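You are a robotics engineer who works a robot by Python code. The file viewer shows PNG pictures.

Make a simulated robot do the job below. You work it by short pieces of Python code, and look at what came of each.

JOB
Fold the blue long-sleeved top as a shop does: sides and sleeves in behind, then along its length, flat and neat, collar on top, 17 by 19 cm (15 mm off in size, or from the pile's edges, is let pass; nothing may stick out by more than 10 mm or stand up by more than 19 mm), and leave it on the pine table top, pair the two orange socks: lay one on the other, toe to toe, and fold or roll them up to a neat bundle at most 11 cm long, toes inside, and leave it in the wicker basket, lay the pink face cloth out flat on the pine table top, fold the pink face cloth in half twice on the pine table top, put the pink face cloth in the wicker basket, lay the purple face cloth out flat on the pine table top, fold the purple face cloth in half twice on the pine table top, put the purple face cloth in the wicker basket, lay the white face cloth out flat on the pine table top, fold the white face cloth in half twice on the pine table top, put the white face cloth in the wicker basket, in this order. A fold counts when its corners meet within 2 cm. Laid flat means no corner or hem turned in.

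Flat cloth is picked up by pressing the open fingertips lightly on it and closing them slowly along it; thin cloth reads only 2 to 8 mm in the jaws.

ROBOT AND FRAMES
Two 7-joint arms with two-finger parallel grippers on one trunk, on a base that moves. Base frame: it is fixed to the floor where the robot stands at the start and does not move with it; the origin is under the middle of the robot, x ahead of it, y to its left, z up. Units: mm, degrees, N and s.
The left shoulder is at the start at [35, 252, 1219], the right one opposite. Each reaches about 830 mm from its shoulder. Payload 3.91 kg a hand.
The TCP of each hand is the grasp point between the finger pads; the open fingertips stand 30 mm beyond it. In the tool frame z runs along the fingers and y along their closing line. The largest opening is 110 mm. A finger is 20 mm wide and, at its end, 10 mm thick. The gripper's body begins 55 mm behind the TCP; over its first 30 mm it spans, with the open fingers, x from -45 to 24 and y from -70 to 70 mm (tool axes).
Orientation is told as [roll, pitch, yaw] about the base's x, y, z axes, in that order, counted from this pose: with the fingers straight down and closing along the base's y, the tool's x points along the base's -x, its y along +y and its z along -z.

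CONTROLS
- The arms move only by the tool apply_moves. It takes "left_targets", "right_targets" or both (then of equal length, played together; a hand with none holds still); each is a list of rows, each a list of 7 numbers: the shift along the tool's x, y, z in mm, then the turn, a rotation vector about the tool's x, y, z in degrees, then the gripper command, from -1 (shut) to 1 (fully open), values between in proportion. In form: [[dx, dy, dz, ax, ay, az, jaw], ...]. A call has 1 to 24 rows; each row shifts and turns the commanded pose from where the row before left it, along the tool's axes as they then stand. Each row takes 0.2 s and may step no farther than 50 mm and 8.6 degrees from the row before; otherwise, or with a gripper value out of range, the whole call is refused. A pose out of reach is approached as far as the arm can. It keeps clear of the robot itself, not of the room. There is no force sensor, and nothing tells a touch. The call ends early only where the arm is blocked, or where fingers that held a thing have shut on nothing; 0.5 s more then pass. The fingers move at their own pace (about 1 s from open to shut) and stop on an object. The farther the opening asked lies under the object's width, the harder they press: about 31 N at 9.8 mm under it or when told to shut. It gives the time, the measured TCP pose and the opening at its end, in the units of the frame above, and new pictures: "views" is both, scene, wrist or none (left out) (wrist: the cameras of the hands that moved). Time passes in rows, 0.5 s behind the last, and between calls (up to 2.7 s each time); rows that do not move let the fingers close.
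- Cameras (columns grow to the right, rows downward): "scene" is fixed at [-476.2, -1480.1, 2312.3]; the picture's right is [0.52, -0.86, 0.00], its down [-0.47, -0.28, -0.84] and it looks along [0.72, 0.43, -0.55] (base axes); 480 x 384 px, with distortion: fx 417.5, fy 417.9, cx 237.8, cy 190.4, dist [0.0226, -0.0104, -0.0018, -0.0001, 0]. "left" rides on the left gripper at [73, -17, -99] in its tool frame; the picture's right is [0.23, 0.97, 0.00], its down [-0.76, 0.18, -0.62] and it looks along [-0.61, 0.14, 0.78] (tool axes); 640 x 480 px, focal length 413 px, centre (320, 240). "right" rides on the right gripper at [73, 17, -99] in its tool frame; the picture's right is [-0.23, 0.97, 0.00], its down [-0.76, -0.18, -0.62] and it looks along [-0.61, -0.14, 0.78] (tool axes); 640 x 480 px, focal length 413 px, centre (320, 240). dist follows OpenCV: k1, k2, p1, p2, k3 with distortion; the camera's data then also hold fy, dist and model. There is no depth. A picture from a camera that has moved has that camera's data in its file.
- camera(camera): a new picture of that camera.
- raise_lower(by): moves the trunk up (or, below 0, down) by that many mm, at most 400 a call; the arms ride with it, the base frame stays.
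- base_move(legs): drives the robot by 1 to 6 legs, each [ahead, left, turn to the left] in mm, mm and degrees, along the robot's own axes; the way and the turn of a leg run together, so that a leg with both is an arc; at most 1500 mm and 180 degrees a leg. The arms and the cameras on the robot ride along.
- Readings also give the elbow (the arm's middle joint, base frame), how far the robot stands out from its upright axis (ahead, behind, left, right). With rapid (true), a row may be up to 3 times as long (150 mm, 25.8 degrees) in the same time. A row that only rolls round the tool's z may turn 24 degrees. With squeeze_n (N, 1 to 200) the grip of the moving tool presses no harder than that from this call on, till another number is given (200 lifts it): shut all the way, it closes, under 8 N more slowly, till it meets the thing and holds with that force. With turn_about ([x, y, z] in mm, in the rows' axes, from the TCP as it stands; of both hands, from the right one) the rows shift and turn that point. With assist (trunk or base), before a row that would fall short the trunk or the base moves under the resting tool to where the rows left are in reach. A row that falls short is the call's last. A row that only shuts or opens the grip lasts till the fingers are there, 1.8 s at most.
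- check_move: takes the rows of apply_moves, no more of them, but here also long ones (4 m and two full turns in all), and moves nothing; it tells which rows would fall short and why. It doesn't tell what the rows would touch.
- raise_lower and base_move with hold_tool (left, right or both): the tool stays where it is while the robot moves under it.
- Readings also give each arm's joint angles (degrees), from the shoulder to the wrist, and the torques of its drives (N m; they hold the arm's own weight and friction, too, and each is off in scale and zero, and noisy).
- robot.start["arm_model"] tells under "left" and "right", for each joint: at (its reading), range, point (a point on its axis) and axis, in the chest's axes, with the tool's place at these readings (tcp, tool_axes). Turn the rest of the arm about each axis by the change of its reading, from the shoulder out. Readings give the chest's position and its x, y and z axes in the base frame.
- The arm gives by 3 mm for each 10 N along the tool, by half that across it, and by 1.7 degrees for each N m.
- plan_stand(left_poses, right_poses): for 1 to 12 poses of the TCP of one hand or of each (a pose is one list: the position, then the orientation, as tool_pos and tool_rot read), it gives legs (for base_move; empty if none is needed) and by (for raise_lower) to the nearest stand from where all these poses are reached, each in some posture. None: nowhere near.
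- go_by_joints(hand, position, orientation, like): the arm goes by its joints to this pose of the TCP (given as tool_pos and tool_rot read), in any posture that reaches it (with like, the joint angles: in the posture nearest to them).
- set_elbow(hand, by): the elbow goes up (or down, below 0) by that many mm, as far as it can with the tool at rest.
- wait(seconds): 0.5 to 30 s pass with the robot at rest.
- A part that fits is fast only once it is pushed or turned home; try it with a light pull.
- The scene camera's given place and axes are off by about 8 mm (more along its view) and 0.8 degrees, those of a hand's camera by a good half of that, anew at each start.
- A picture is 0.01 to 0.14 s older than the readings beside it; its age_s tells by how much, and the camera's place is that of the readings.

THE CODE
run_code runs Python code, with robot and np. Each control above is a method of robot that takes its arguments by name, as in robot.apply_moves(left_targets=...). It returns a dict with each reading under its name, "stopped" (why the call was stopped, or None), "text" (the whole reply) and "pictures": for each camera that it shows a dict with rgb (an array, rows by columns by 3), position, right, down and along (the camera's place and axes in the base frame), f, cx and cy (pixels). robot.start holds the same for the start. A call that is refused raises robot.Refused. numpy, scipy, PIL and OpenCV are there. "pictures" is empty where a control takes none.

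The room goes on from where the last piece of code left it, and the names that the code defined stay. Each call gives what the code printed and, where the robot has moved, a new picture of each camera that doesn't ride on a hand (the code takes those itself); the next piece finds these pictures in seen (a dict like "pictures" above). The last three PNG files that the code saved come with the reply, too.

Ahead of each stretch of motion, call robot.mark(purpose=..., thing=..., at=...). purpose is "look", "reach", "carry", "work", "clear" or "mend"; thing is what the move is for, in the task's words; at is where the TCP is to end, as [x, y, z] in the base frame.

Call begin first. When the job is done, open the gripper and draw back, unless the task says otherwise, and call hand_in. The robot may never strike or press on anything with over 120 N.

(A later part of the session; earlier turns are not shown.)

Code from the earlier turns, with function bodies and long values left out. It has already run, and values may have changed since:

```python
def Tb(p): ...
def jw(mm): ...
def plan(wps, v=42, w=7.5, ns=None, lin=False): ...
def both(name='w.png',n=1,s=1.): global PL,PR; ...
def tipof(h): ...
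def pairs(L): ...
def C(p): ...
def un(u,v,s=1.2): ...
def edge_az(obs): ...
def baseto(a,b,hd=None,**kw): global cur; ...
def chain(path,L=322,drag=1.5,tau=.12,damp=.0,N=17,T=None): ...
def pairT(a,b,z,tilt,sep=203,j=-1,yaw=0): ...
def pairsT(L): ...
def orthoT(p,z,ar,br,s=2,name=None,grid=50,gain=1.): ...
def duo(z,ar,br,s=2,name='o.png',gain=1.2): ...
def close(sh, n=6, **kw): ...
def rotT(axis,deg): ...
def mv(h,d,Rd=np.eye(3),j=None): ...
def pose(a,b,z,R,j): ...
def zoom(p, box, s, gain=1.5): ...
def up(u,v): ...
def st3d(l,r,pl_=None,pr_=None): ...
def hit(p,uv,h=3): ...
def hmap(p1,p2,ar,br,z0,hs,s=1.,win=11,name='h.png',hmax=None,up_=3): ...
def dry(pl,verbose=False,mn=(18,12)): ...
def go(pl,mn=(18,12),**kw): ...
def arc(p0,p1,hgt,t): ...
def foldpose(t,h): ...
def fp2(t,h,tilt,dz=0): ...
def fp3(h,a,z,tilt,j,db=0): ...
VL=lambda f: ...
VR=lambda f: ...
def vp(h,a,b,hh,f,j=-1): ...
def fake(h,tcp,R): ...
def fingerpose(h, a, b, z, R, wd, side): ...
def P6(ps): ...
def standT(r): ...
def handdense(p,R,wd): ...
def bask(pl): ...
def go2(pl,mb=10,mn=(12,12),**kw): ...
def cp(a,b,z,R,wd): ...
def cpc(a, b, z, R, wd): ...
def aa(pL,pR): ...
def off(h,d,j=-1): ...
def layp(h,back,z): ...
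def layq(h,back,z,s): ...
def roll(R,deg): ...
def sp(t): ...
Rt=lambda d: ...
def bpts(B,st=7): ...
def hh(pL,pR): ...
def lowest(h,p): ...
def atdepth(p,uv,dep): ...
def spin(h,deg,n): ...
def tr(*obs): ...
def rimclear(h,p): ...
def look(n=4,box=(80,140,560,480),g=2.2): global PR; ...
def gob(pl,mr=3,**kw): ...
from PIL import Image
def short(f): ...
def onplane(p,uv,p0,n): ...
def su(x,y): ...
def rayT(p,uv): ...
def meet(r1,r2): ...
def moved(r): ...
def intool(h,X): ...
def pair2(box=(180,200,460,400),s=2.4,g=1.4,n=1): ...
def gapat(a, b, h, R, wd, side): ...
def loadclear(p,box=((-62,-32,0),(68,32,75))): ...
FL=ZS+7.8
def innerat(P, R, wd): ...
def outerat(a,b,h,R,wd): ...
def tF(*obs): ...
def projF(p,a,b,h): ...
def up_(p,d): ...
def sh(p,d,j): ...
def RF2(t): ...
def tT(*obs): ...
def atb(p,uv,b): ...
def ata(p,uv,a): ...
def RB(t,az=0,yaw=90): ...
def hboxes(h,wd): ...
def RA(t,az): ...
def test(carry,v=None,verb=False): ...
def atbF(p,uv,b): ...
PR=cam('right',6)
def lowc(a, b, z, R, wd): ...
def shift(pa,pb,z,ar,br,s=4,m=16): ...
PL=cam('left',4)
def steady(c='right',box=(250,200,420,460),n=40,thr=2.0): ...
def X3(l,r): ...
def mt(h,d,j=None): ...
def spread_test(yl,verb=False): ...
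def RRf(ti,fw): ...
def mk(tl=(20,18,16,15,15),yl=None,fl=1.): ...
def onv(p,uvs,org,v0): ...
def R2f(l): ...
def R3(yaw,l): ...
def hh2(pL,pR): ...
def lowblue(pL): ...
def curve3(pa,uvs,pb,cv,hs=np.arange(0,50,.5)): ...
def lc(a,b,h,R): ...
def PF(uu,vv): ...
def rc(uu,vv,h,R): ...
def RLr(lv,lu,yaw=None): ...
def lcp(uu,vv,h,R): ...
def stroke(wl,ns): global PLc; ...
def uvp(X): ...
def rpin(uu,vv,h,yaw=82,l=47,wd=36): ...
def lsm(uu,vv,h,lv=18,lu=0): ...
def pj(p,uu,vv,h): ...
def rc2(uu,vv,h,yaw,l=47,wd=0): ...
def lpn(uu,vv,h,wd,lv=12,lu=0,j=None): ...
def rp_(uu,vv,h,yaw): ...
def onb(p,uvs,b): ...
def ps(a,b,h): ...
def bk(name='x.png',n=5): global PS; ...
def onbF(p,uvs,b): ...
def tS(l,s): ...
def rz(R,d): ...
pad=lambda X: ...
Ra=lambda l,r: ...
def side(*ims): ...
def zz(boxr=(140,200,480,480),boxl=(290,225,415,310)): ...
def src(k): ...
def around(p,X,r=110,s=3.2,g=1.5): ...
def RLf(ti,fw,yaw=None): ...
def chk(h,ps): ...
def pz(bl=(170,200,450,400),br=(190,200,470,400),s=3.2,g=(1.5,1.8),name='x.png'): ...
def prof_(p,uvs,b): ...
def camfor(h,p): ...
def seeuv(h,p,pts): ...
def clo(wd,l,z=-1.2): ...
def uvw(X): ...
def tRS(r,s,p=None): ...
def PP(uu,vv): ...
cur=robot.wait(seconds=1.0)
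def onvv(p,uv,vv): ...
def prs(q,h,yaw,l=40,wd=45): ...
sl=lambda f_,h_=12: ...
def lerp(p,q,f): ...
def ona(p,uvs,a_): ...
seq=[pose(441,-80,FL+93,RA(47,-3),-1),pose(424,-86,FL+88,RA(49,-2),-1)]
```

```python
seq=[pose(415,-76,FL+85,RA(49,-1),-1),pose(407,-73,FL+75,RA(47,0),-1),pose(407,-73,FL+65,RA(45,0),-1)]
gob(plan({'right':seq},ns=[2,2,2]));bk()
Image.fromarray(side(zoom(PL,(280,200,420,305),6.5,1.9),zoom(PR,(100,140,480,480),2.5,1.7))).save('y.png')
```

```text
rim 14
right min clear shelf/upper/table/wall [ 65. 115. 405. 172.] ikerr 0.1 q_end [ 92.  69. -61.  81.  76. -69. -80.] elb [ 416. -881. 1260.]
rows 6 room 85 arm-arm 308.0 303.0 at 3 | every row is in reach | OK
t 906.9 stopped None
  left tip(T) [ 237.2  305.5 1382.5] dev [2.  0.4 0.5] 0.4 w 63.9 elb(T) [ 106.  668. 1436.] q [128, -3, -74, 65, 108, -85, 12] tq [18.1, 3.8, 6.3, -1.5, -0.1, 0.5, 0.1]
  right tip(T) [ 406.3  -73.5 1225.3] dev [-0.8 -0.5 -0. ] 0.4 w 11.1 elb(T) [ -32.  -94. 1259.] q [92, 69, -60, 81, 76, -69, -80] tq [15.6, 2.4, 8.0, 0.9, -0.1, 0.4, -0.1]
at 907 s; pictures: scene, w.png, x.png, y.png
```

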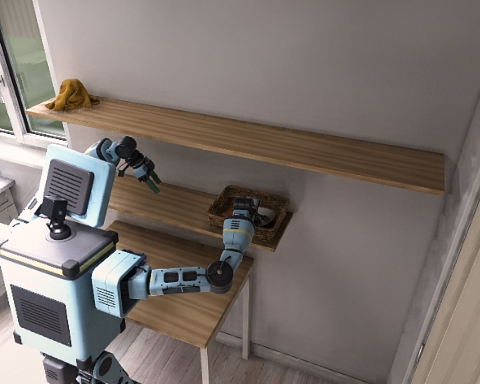

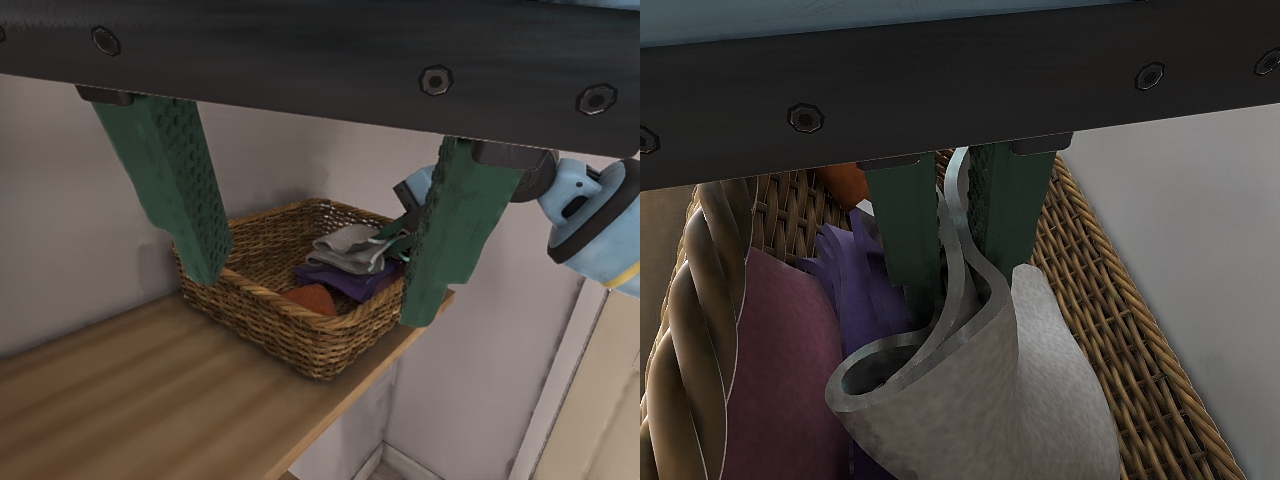

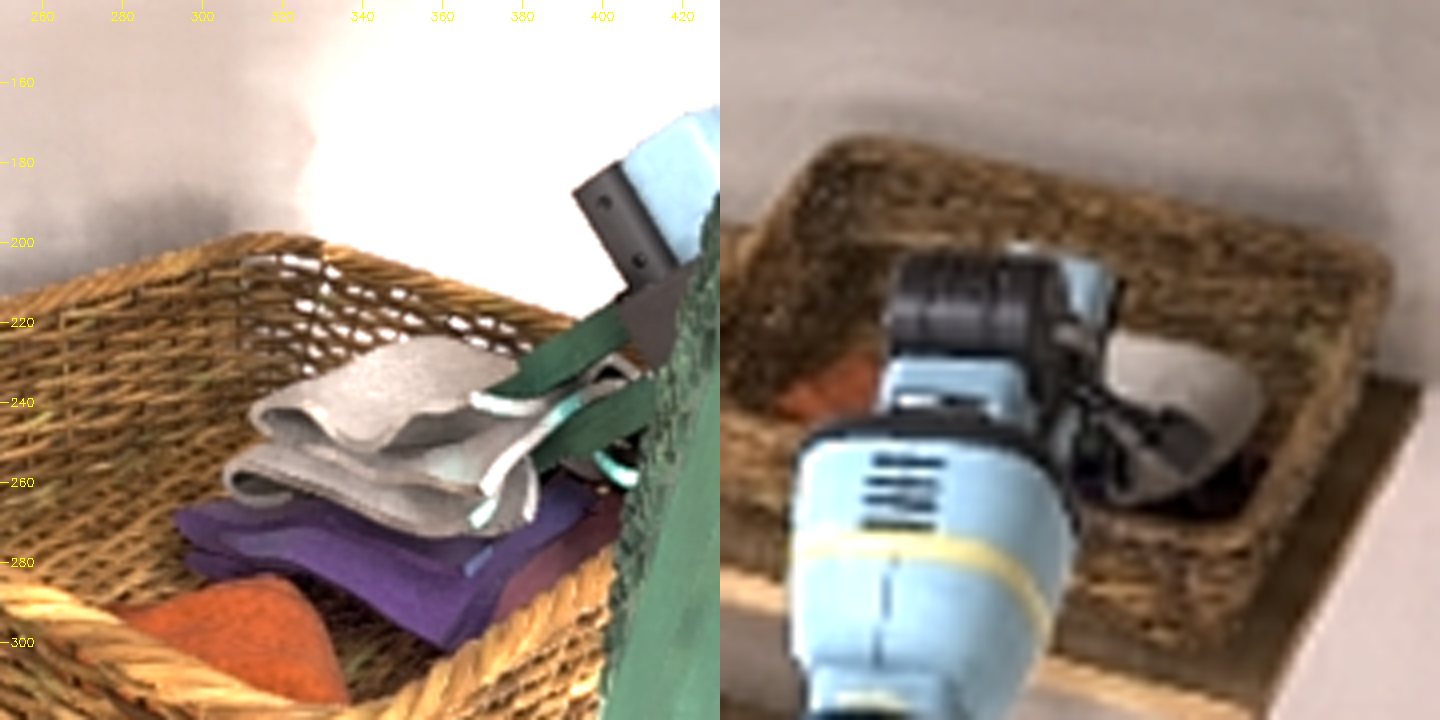

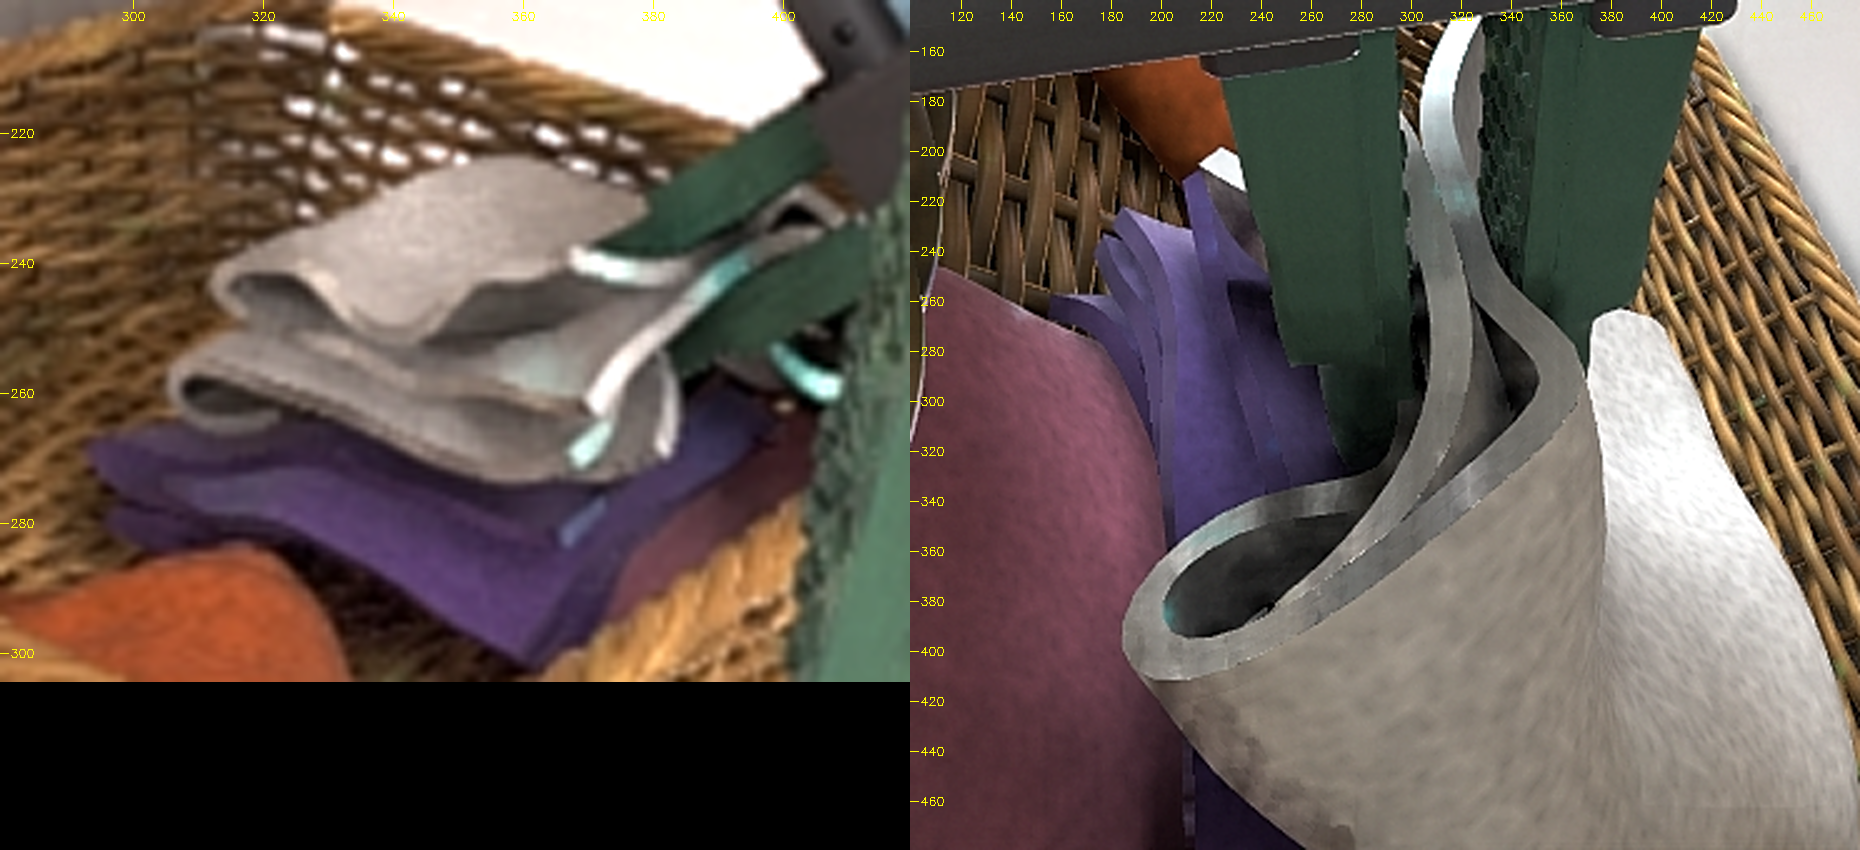

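```python
seq=[pose(406,-73,FL+68,RA(44,0),jw(21)),pose(404,-73,FL+71,RA(42,0),jw(34)),pose(397,-73,FL+77,RA(42,0),jw(35)),pose(383,-73,FL+95,RA(43,0),jw(35)),pose(372,-76,FL+122,RA(44,0),jw(36))]
print([rimclear('right',w_)[0] for w_ in seq])
robot.mark(purpose='clear',thing='white face cloth',at=list(seq[-1][0]))
gob(plan({'right':seq},ns=[2,2,1.5,2,2]));bk()
Image.fromarray(side(zoom(PL,(280,200,420,305),6.5,1.9),zoom(PR,(100,200,480,480),2.5,1.9))).save('y.png')
```

```text
[6, 2, 0, 8, 23]
rim 0
Traceback (most recent call last):
  File "code595", line 4, in <module>
    gob(plan({'right':seq},ns=[2,2,1.5,2,2]));bk()
    ~~~^^^^^^^^^^^^^^^^^^^^^^^^^^^^^^^^^^^^^^
  File "code191", line 3, in gob
    if m<mr: raise RuntimeError('rim')
             ^^^^^^^^^^^^^^^^^^^^^^^^^
RuntimeError: rim
at 907 s; pictures: none, as the robot has not moved
```

```python
seq=[pose(406,-73,FL+68,RA(43,0),jw(20)),pose(404,-73,FL+72,RA(39,0),jw(32)),pose(399,-73,FL+79,RA(38,0),jw(33)),pose(387,-73,FL+97,RA(39,0),jw(33)),pose(376,-76,FL+122,RA(42,0),jw(36))]
print([rimclear('right',w_)[0] for w_ in seq])
robot.mark(purpose='clear',thing='white face cloth',at=list(seq[-1][0]))
gob(plan({'right':seq},ns=[2,2,1.5,2,2]));bk()
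Image.fromarray(side(zoom(PL,(280,200,420,305),6.5,1.9),zoom(PR,(100,200,480,480),2.5,1.9))).save('y.png')
```

```text
[7, 6, 6, 13, 25]
rim 6
right min clear shelf/upper/table/wall [ 62.  83. 405. 179.] ikerr 0.2 q_end [100.  69. -59.  80.  78. -82. -81.] elb [ 416. -879. 1280.]
rows 10 room 83 arm-arm 304.0 300.0 at 6 | every row is in reach | OK
t 909.5 stopped None
  left tip(T) [ 237.8  305.5 1382.2] dev [2.6 0.4 0.2] 0.4 w 63.9 elb(T) [ 105.  668. 1436.] q [128, -3, -74, 65, 108, -85, 12] tq [18.6, 3.8, 6.5, -1.3, -0.1, 0.4, 0.1]
  right tip(T) [ 375.5  -77.  1281.7] dev [-0.4 -1.1 -0.5] 0.2 w 36.6 elb(T) [ -32.  -93. 1282.] q [100, 69, -60, 80, 78, -82, -81] tq [16.2, -0.1, 7.8, 1.6, -0.2, 0.7, -0.0]
at 910 s; pictures: scene, w.png, x.png, y.png
```

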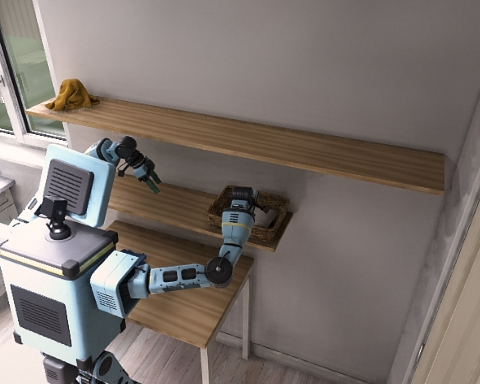

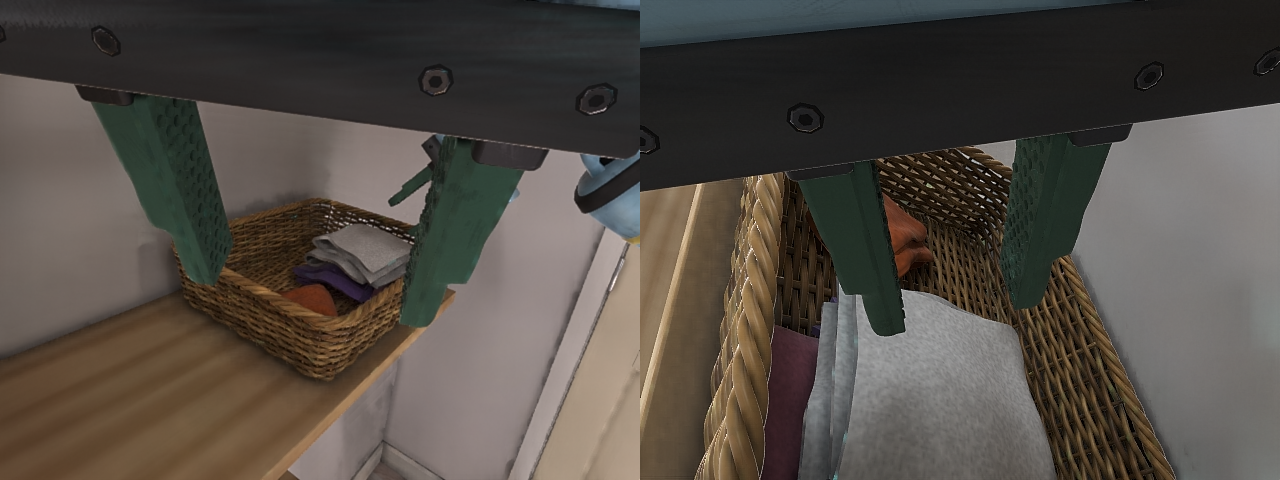

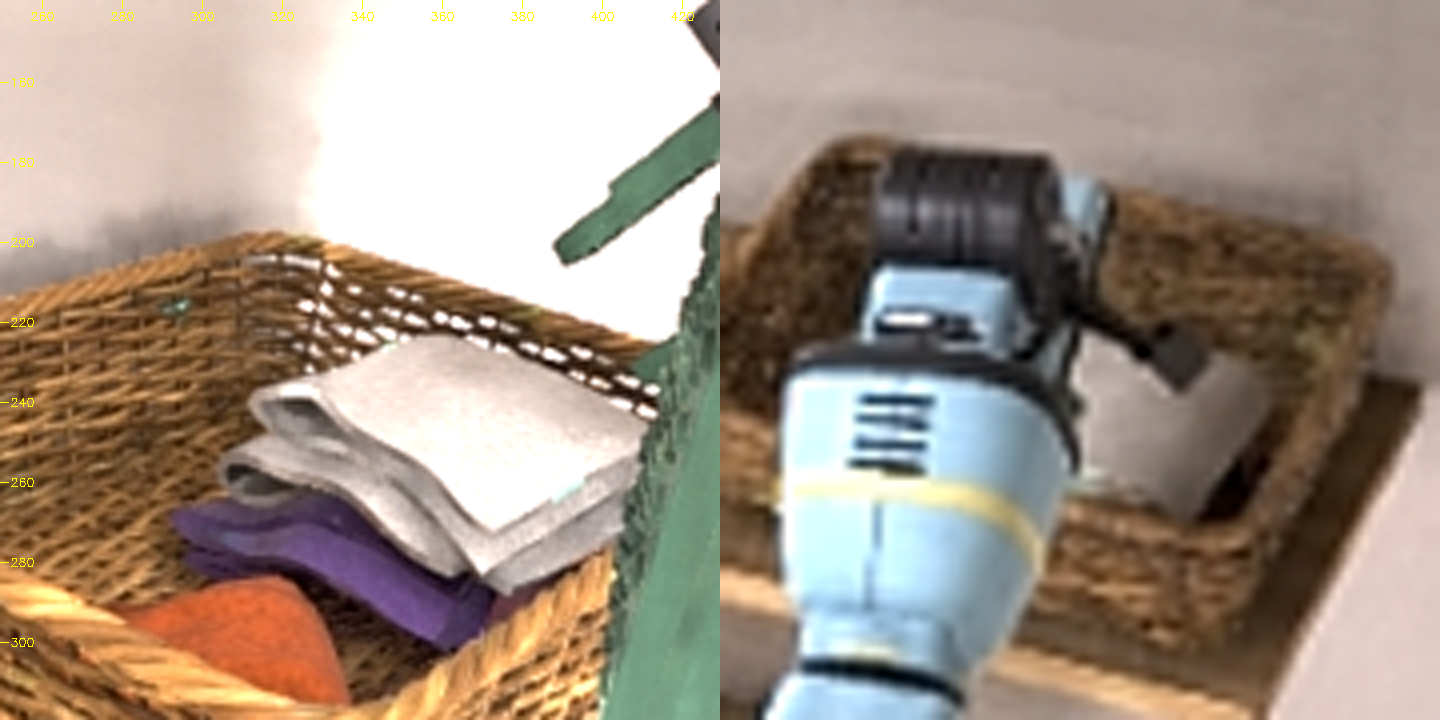

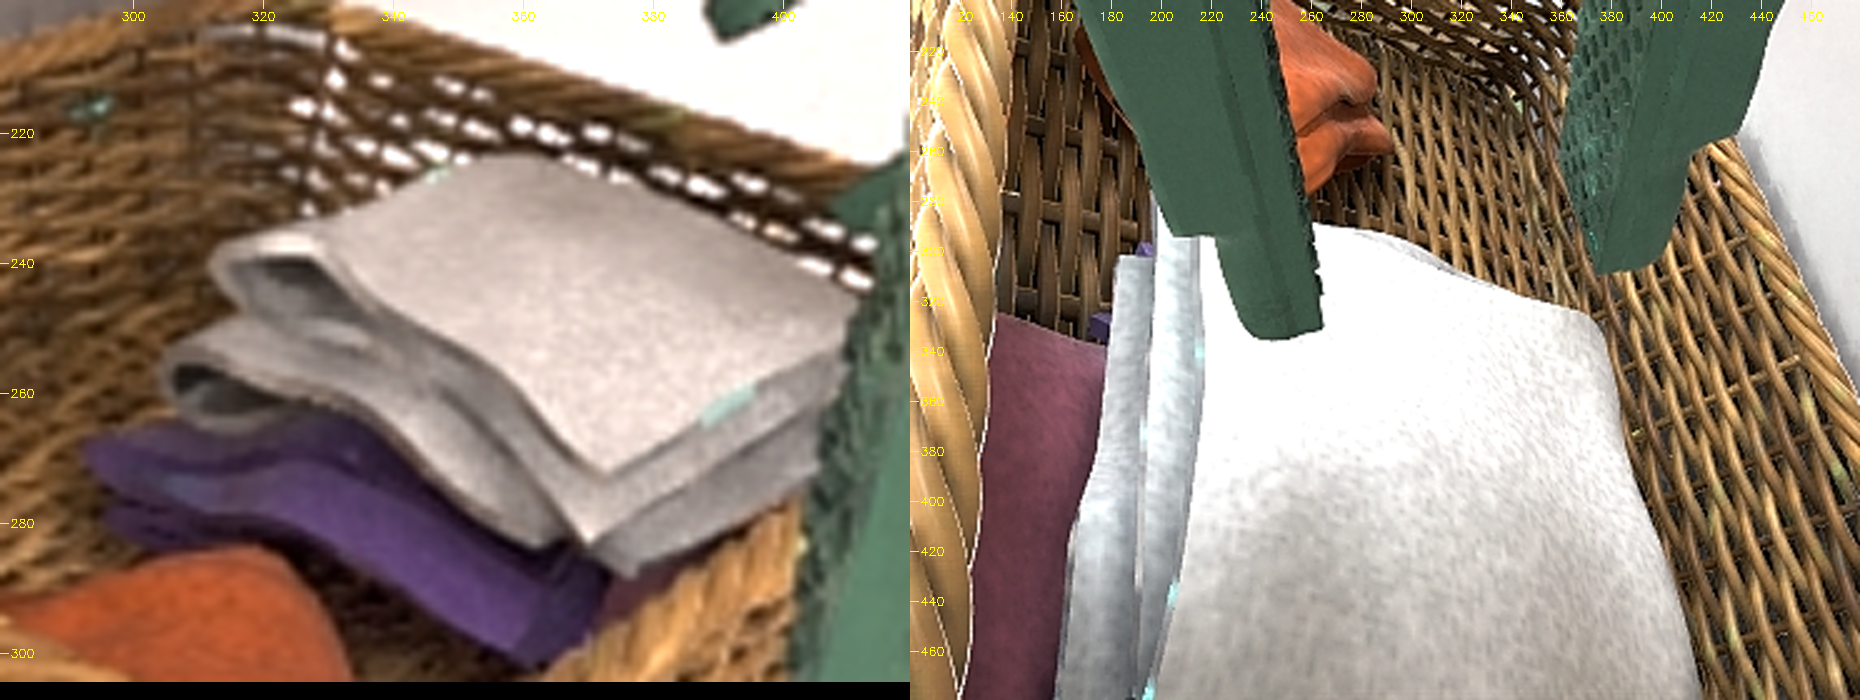

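```python
both('w.png',12)
Image.fromarray(side(zoom(PL,(340,250,400,310),15,1.8),zoom(PR,(160,260,250,350),10,1.5))).save('x.png')
print('L1',tF((PR,(183,302)),(PL,(377,288))))
print('L3',tF((PR,(197,277)),(PL,(370,283))))
for b_ in (-25,-32,-40): print(b_,onbF(PL,[(373,272),(370,283),(363,283.5),(377,288)],b_))
print('purple c2',tF((PR,(193,297)),(PL,(360,301))),'c4',tF((PR,(172,325)),(PL,(368,299))))
```

```text
L1 (array([366.6, -34.4,  40.9]), [3.1, 3.1])
L3 (array([371.4, -23.2,  49.6]), [1.9, 1.9])
-25 [[369.0, -25.0, 64], [371.0, -25.0, 47], [380.0, -25.0, 43], [360.0, -25.0, 45]]
-32 [[372.0, -32.0, 60], [374.0, -32.0, 44], [384.0, -32.0, 39], [363.0, -32.0, 41]]
-40 [[376.0, -40.0, 56], [378.0, -40.0, 39], [388.0, -40.0, 34], [366.0, -40.0, 36]]
purple c2 (array([380.8, -17.7,  23. ]), [4.5, 4.5]) c4 (array([374.3, -33.9,  19. ]), [0.8, 0.8])
at 910 s; pictures: w.png, x.png
```

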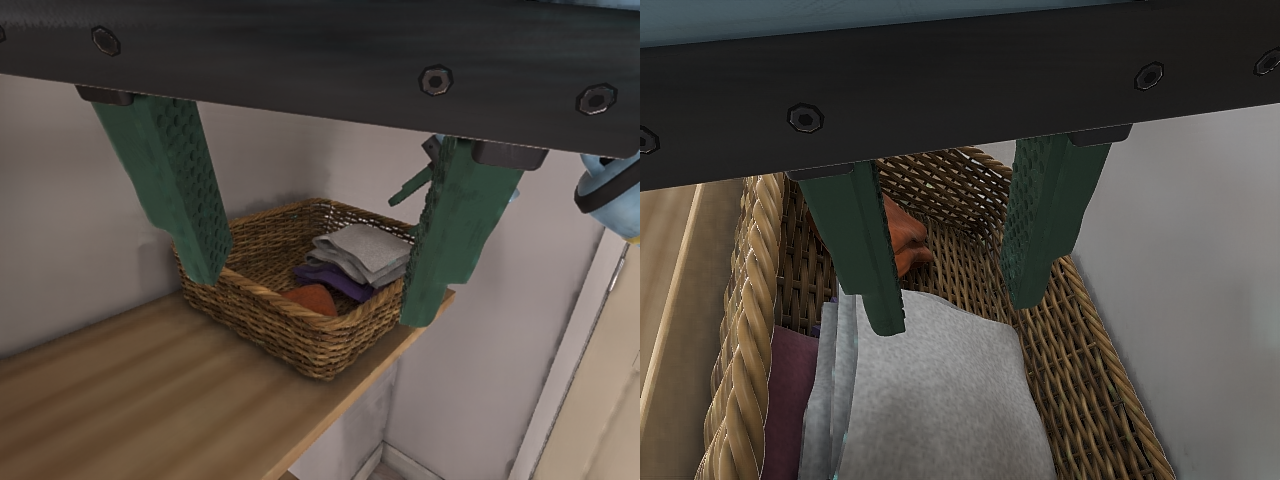

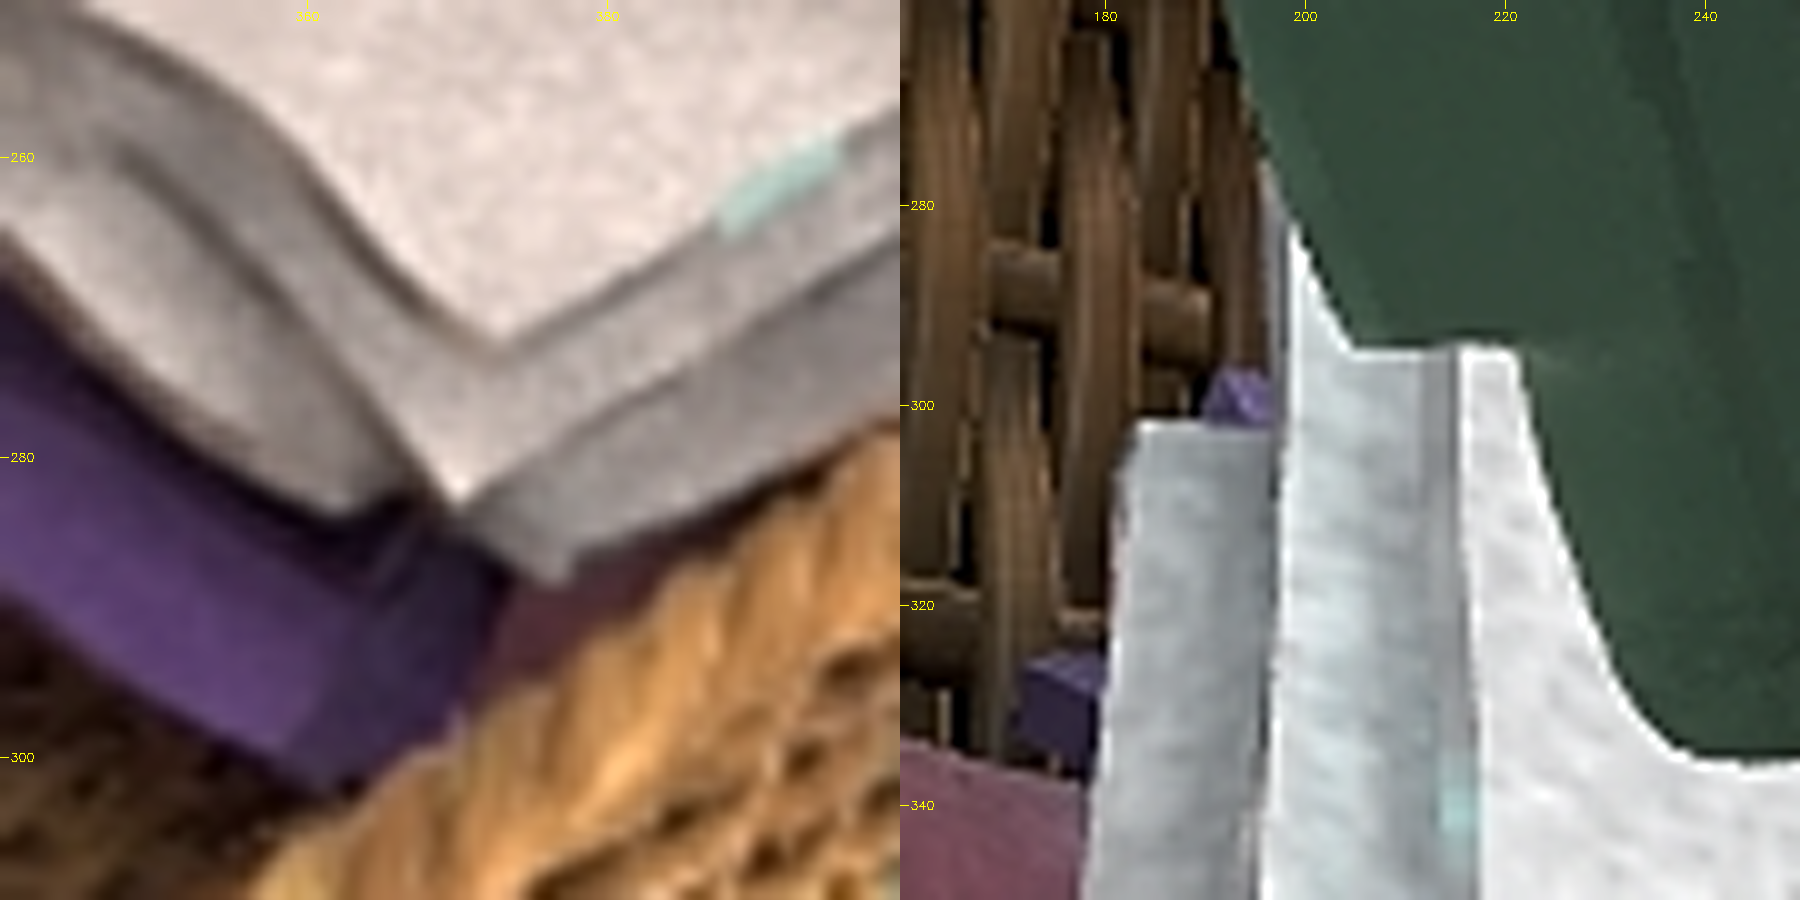

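```python
bk()
```

```text
at 910 s; pictures: w.png, x.png
```

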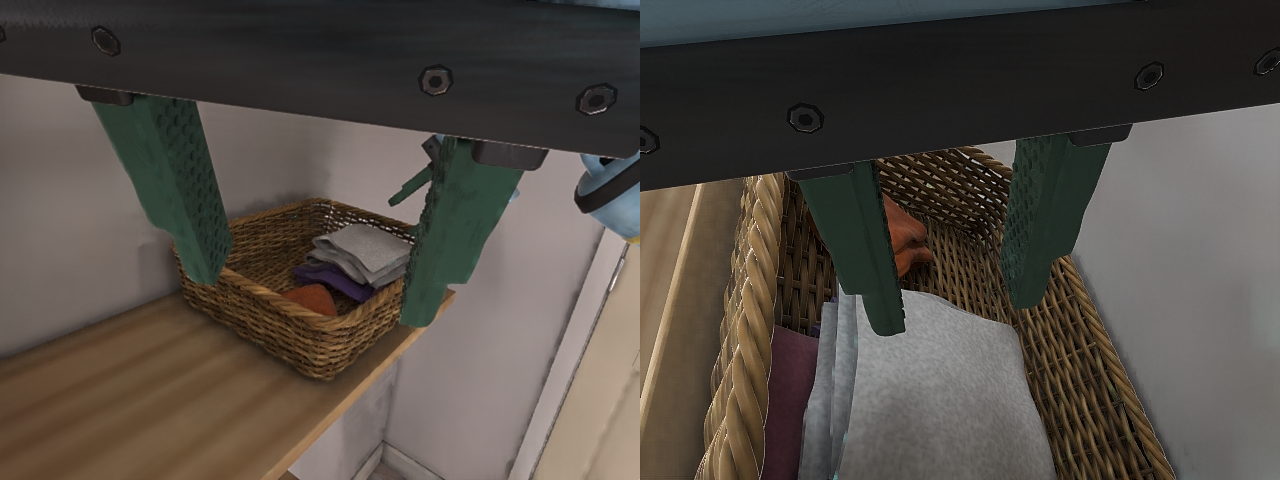

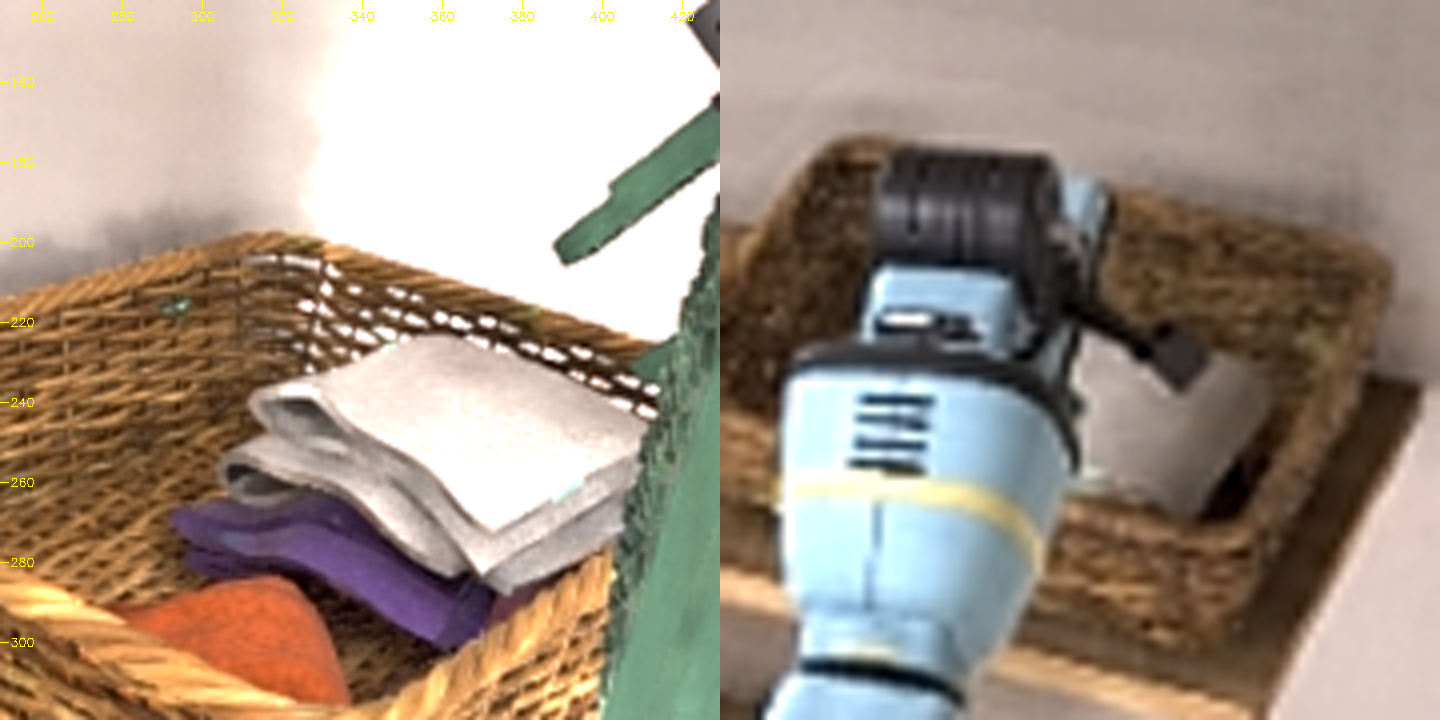

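```python
both('w.png',9)
Image.fromarray(side(zoom(PR,(150,260,330,480),4.2,2.0),zoom(PL,(290,215,420,310),8.5,1.7))).save('y.png')
print({h:(Tb(tipof(h)) if False else None) for h in ('left','right')})
```

```text
{'left': None, 'right': None}
at 910 s; pictures: w.png, y.png
```

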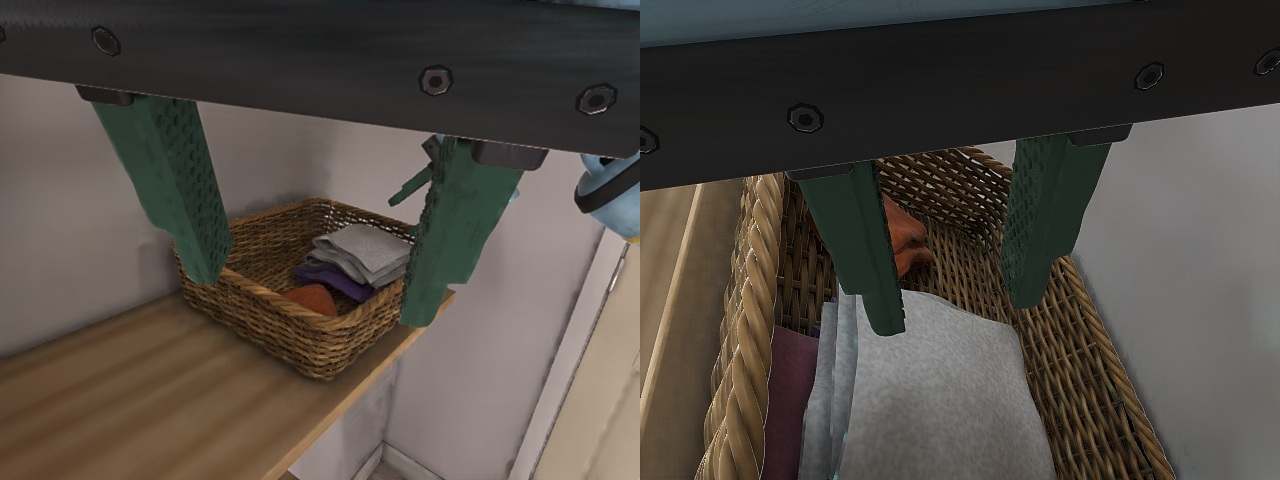

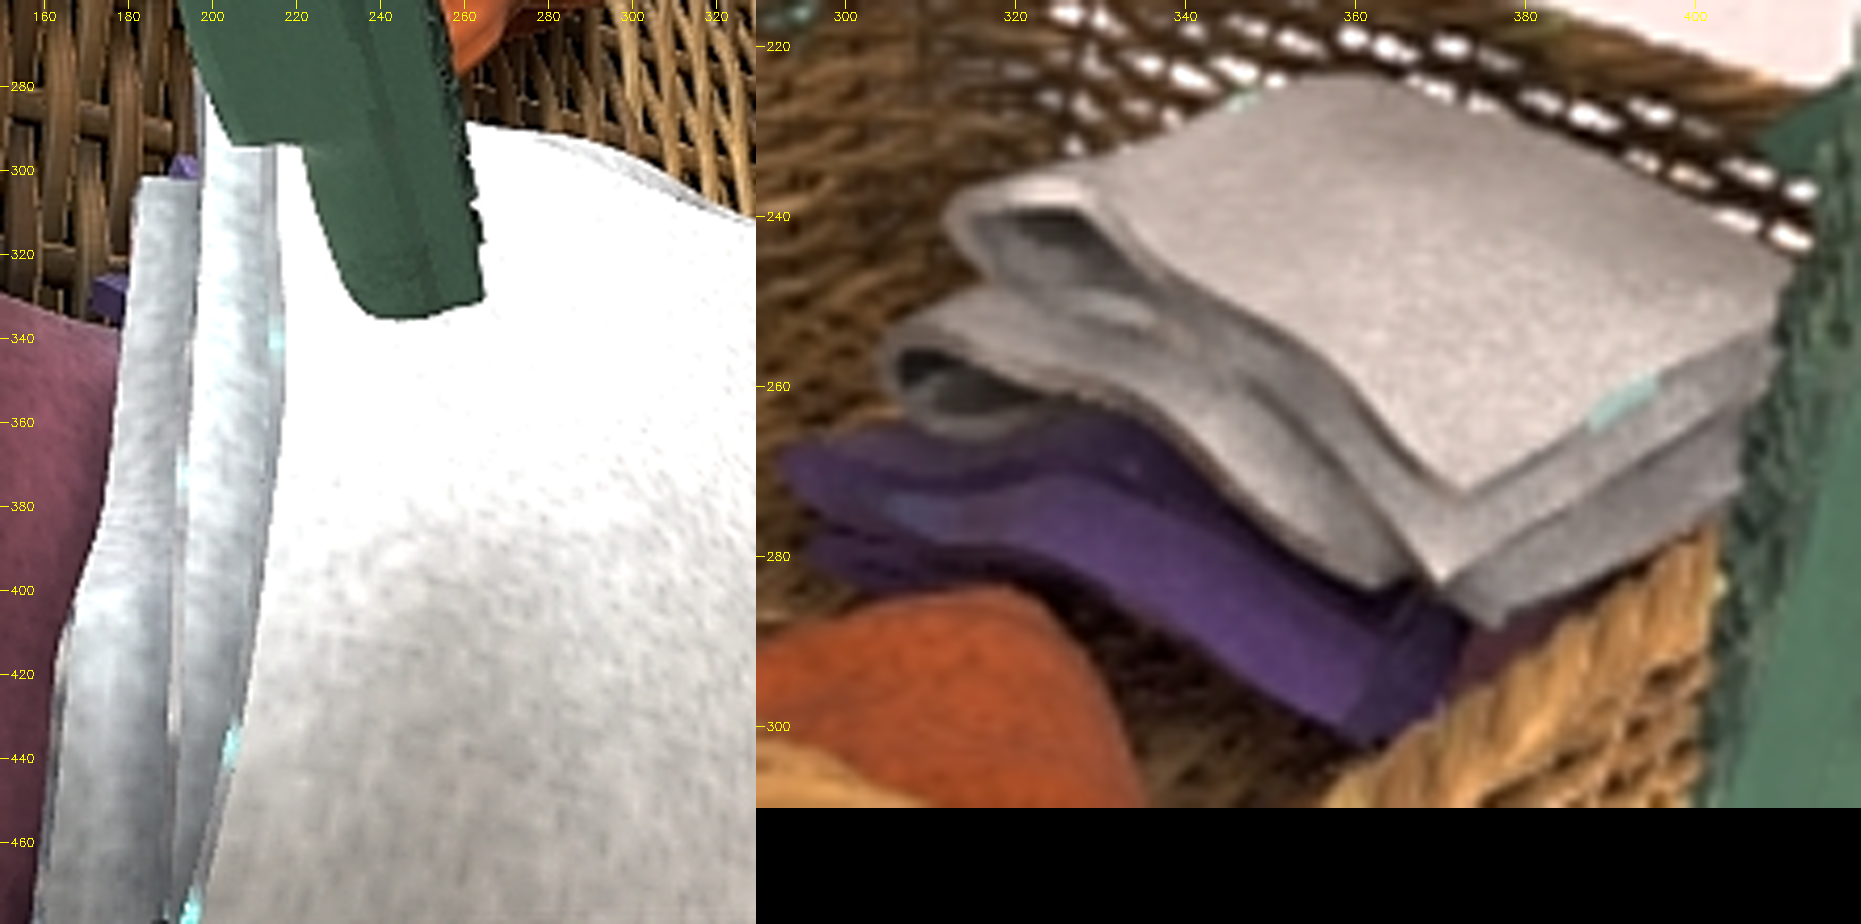

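```python
for b in (-110,-125,-140): print(b,onbF(PL,[(360,224),(385,233),(410,246)],b))
for b in (-20,-30,-40): print(b,onbF(PL,[(322,235),(312,240),(305,256),(373,272),(370,283),(376,288),(362,284)],b))
print(tF((PR,(372,324)),(PL,(314,238))))
print(tF((PR,(183,302)),(PL,(376,288))))
print(cur['text'])
```

```text
-110 [[444.0, -110.0, 88], [401.0, -110.0, 87], [360.0, -110.0, 80]]
-125 [[452.0, -125.0, 82], [408.0, -125.0, 81], [365.0, -125.0, 74]]
-140 [[460.0, -140.0, 76], [415.0, -140.0, 75], [371.0, -140.0, 68]]
-20 [[450.0, -20.0, 90], [466.0, -20.0, 78], [475.0, -20.0, 50], [367.0, -20.0, 67], [368.0, -20.0, 50], [359.0, -20.0, 47], [379.0, -20.0, 44]]
-30 [[457.0, -30.0, 86], [473.0, -30.0, 73], [482.0, -30.0, 45], [371.0, -30.0, 61], [373.0, -30.0, 45], [363.0, -30.0, 41], [384.0, -30.0, 39]]
-40 [[464.0, -40.0, 81], [480.0, -40.0, 68], [489.0, -40.0, 39], [376.0, -40.0, 56], [378.0, -40.0, 39], [368.0, -40.0, 36], [389.0, -40.0, 33]]
(array([479.2, -42.7,  71.7]), [0.7, 0.7])
(array([367.4, -33.8,  40.4]), [2.7, 2.7])
t: 909.5
left_tool_pos: [615.2, -433.6, 1408.2]
left_tool_rot: [0.3, -29.9, -56.4]
left_gripper_width: 63.9
left_joint angles: [128.2, -2.7, -73.8, 65.3, 107.6, -85.0, 11.9]
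left_joint torques: [18.64, 3.82, 6.49, -1.27, -0.12, 0.41, 0.09]
left_elbow: [439.1, -107.1, 1436.0]
right_tool_pos: [796.1, -807.2, 1304.1]
right_tool_rot: [-41.8, -0.1, 98.4]
right_gripper_width: 36.6
right_joint angles: [100.5, 69.0, -59.9, 80.2, 78.3, -81.5, -81.3]
right_joint torques: [16.21, -0.08, 7.8, 1.64, -0.21, 0.68, -0.01]
right_elbow: [415.0, -880.0, 1281.8]
right joints allow a turn about the tool's z of: [250.0, -90.0]
trunk travel left (down, up): [-512.0, 3.0]
robot x, y, heading: [185.9, -352.3, 8.3]
stands out: [580.0, 280.0, 310.0, 640.0]
chest position: [173.3, -356.4, 1261.5]
chest axes: [[0.9812, 0.1449, -0.1278], [-0.1461, 0.9893, 0.0], [0.1264, 0.0186, 0.9918]]
at 910 s; pictures: none, as the robot has not moved
```

```python
for t in (30,35,42):
    Rp=RA(t,0)
    for hh in (85,50): print(t,hh,rimclear('right',cpc(391,-43,FL+hh,Rp,2)))
Rp=RA(42,0)
pl=plan({'right':[cpc(390,-46,FL+88,Rp,2),cpc(391,-43,FL+72,Rp,2),cpc(391,-43,FL+51,Rp,2),cpc(391,-43,FL+51,Rp,2)]},ns=[4,2,4,2],lin=True)
print(min(rimclear('right',p)[0] for p in pl['right']));dry(pl,mn=(12,12))
```

```text
30 85 (26, [360.0, -40.0, 108.0])
30 50 (7, [351.0, -33.0, 89.0])
35 85 (24, [359.0, -40.0, 106.0])
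35 50 (3, [346.0, -46.0, 91.0])
42 85 (21, [359.0, -46.0, 103.0])
42 50 (-1, [343.0, -46.0, 86.0])
-1
right min clear shelf/upper/table/wall [ 57.  83. 408. 204.] ikerr 0.2 q_end [ 93.  70. -63.  88.  76. -73. -74.] elb [ 411. -884. 1262.]
rows 12 room 87 arm-arm 308.0 273.0 at 9 | every row is in reach | OK
at 910 s; pictures: scene
```

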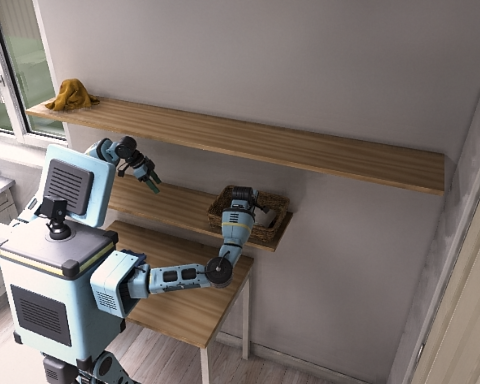

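```python
Rp=RA(26,0)
pl=plan({'right':[cpc(388,-46,FL+90,Rp,2),cpc(391,-43,FL+72,Rp,2),cpc(391,-43,FL+51,Rp,2),cpc(391,-43,FL+51,Rp,2)]},ns=[4,2,4,2],lin=True)
print([rimclear('right',p)[0] for p in pl['right']]);dry(pl,mn=(12,12))
```

```text
[25, 25, 27, 30, 30, 24, 19, 17, 15, 13, 10, 10, 10]
right min clear shelf/upper/table/wall [ 57.  49. 417. 186.] ikerr 0.1 q_end [100.  60. -64.  72.  77. -91. -81.] elb [ 459. -845. 1280.]
rows 12 room 49 arm-arm 308.0 270.0 at 6 | every row is in reach | OK
at 910 s; pictures: scene
```

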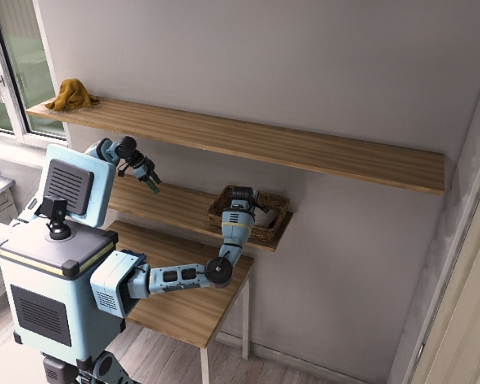

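```python
Rp=RA(26,0)
pdn=cpc(391,-43,FL+51,Rp,2)
robot.mark(purpose='work',thing='white face cloth',at=[float(x) for x in pdn[0]])
pl=plan({'right':[cpc(388,-46,FL+90,Rp,2),cpc(391,-43,FL+72,Rp,2),pdn,pdn,cpc(391,-43,FL+72,Rp,2),cpc(388,-48,FL+112,Rp,2)]},ns=[4,2,4,2,3,2],lin=True)
gob(pl)
both('w.png',9)
Image.fromarray(side(zoom(PR,(130,200,400,480),3.3,2.0),zoom(PL,(290,215,420,310),7.5,1.7))).save('y.png')
```

```text
rim 10
right min clear shelf/upper/table/wall [ 57.  28. 417. 186.] ikerr 0.1 q_end [108.  56. -64.  64.  76. -98. -84.] elb [ 470. -829. 1309.]
rows 17 room 28 arm-arm 308.0 270.0 at 15 | every row is in reach | OK
t 913.3 stopped None
  left tip(T) [ 237.4  305.7 1382.4] dev [2.2 0.6 0.4] 0.4 w 63.9 elb(T) [ 105.  668. 1436.] q [128, -3, -74, 65, 108, -85, 12] tq [17.9, 3.7, 6.3, -1.3, -0.1, 0.5, 0.1]
  right tip(T) [ 387.1  -48.  1276. ] dev [-0.9 -0.  -0.2] 0.1 w 0.0 elb(T) [  32.  -50. 1306.] q [106, 55, -62, 64, 75, -98, -84] tq [18.1, -0.5, 6.6, 2.7, -0.1, 0.4, 0.0]
at 913 s; pictures: scene, w.png, y.png
```

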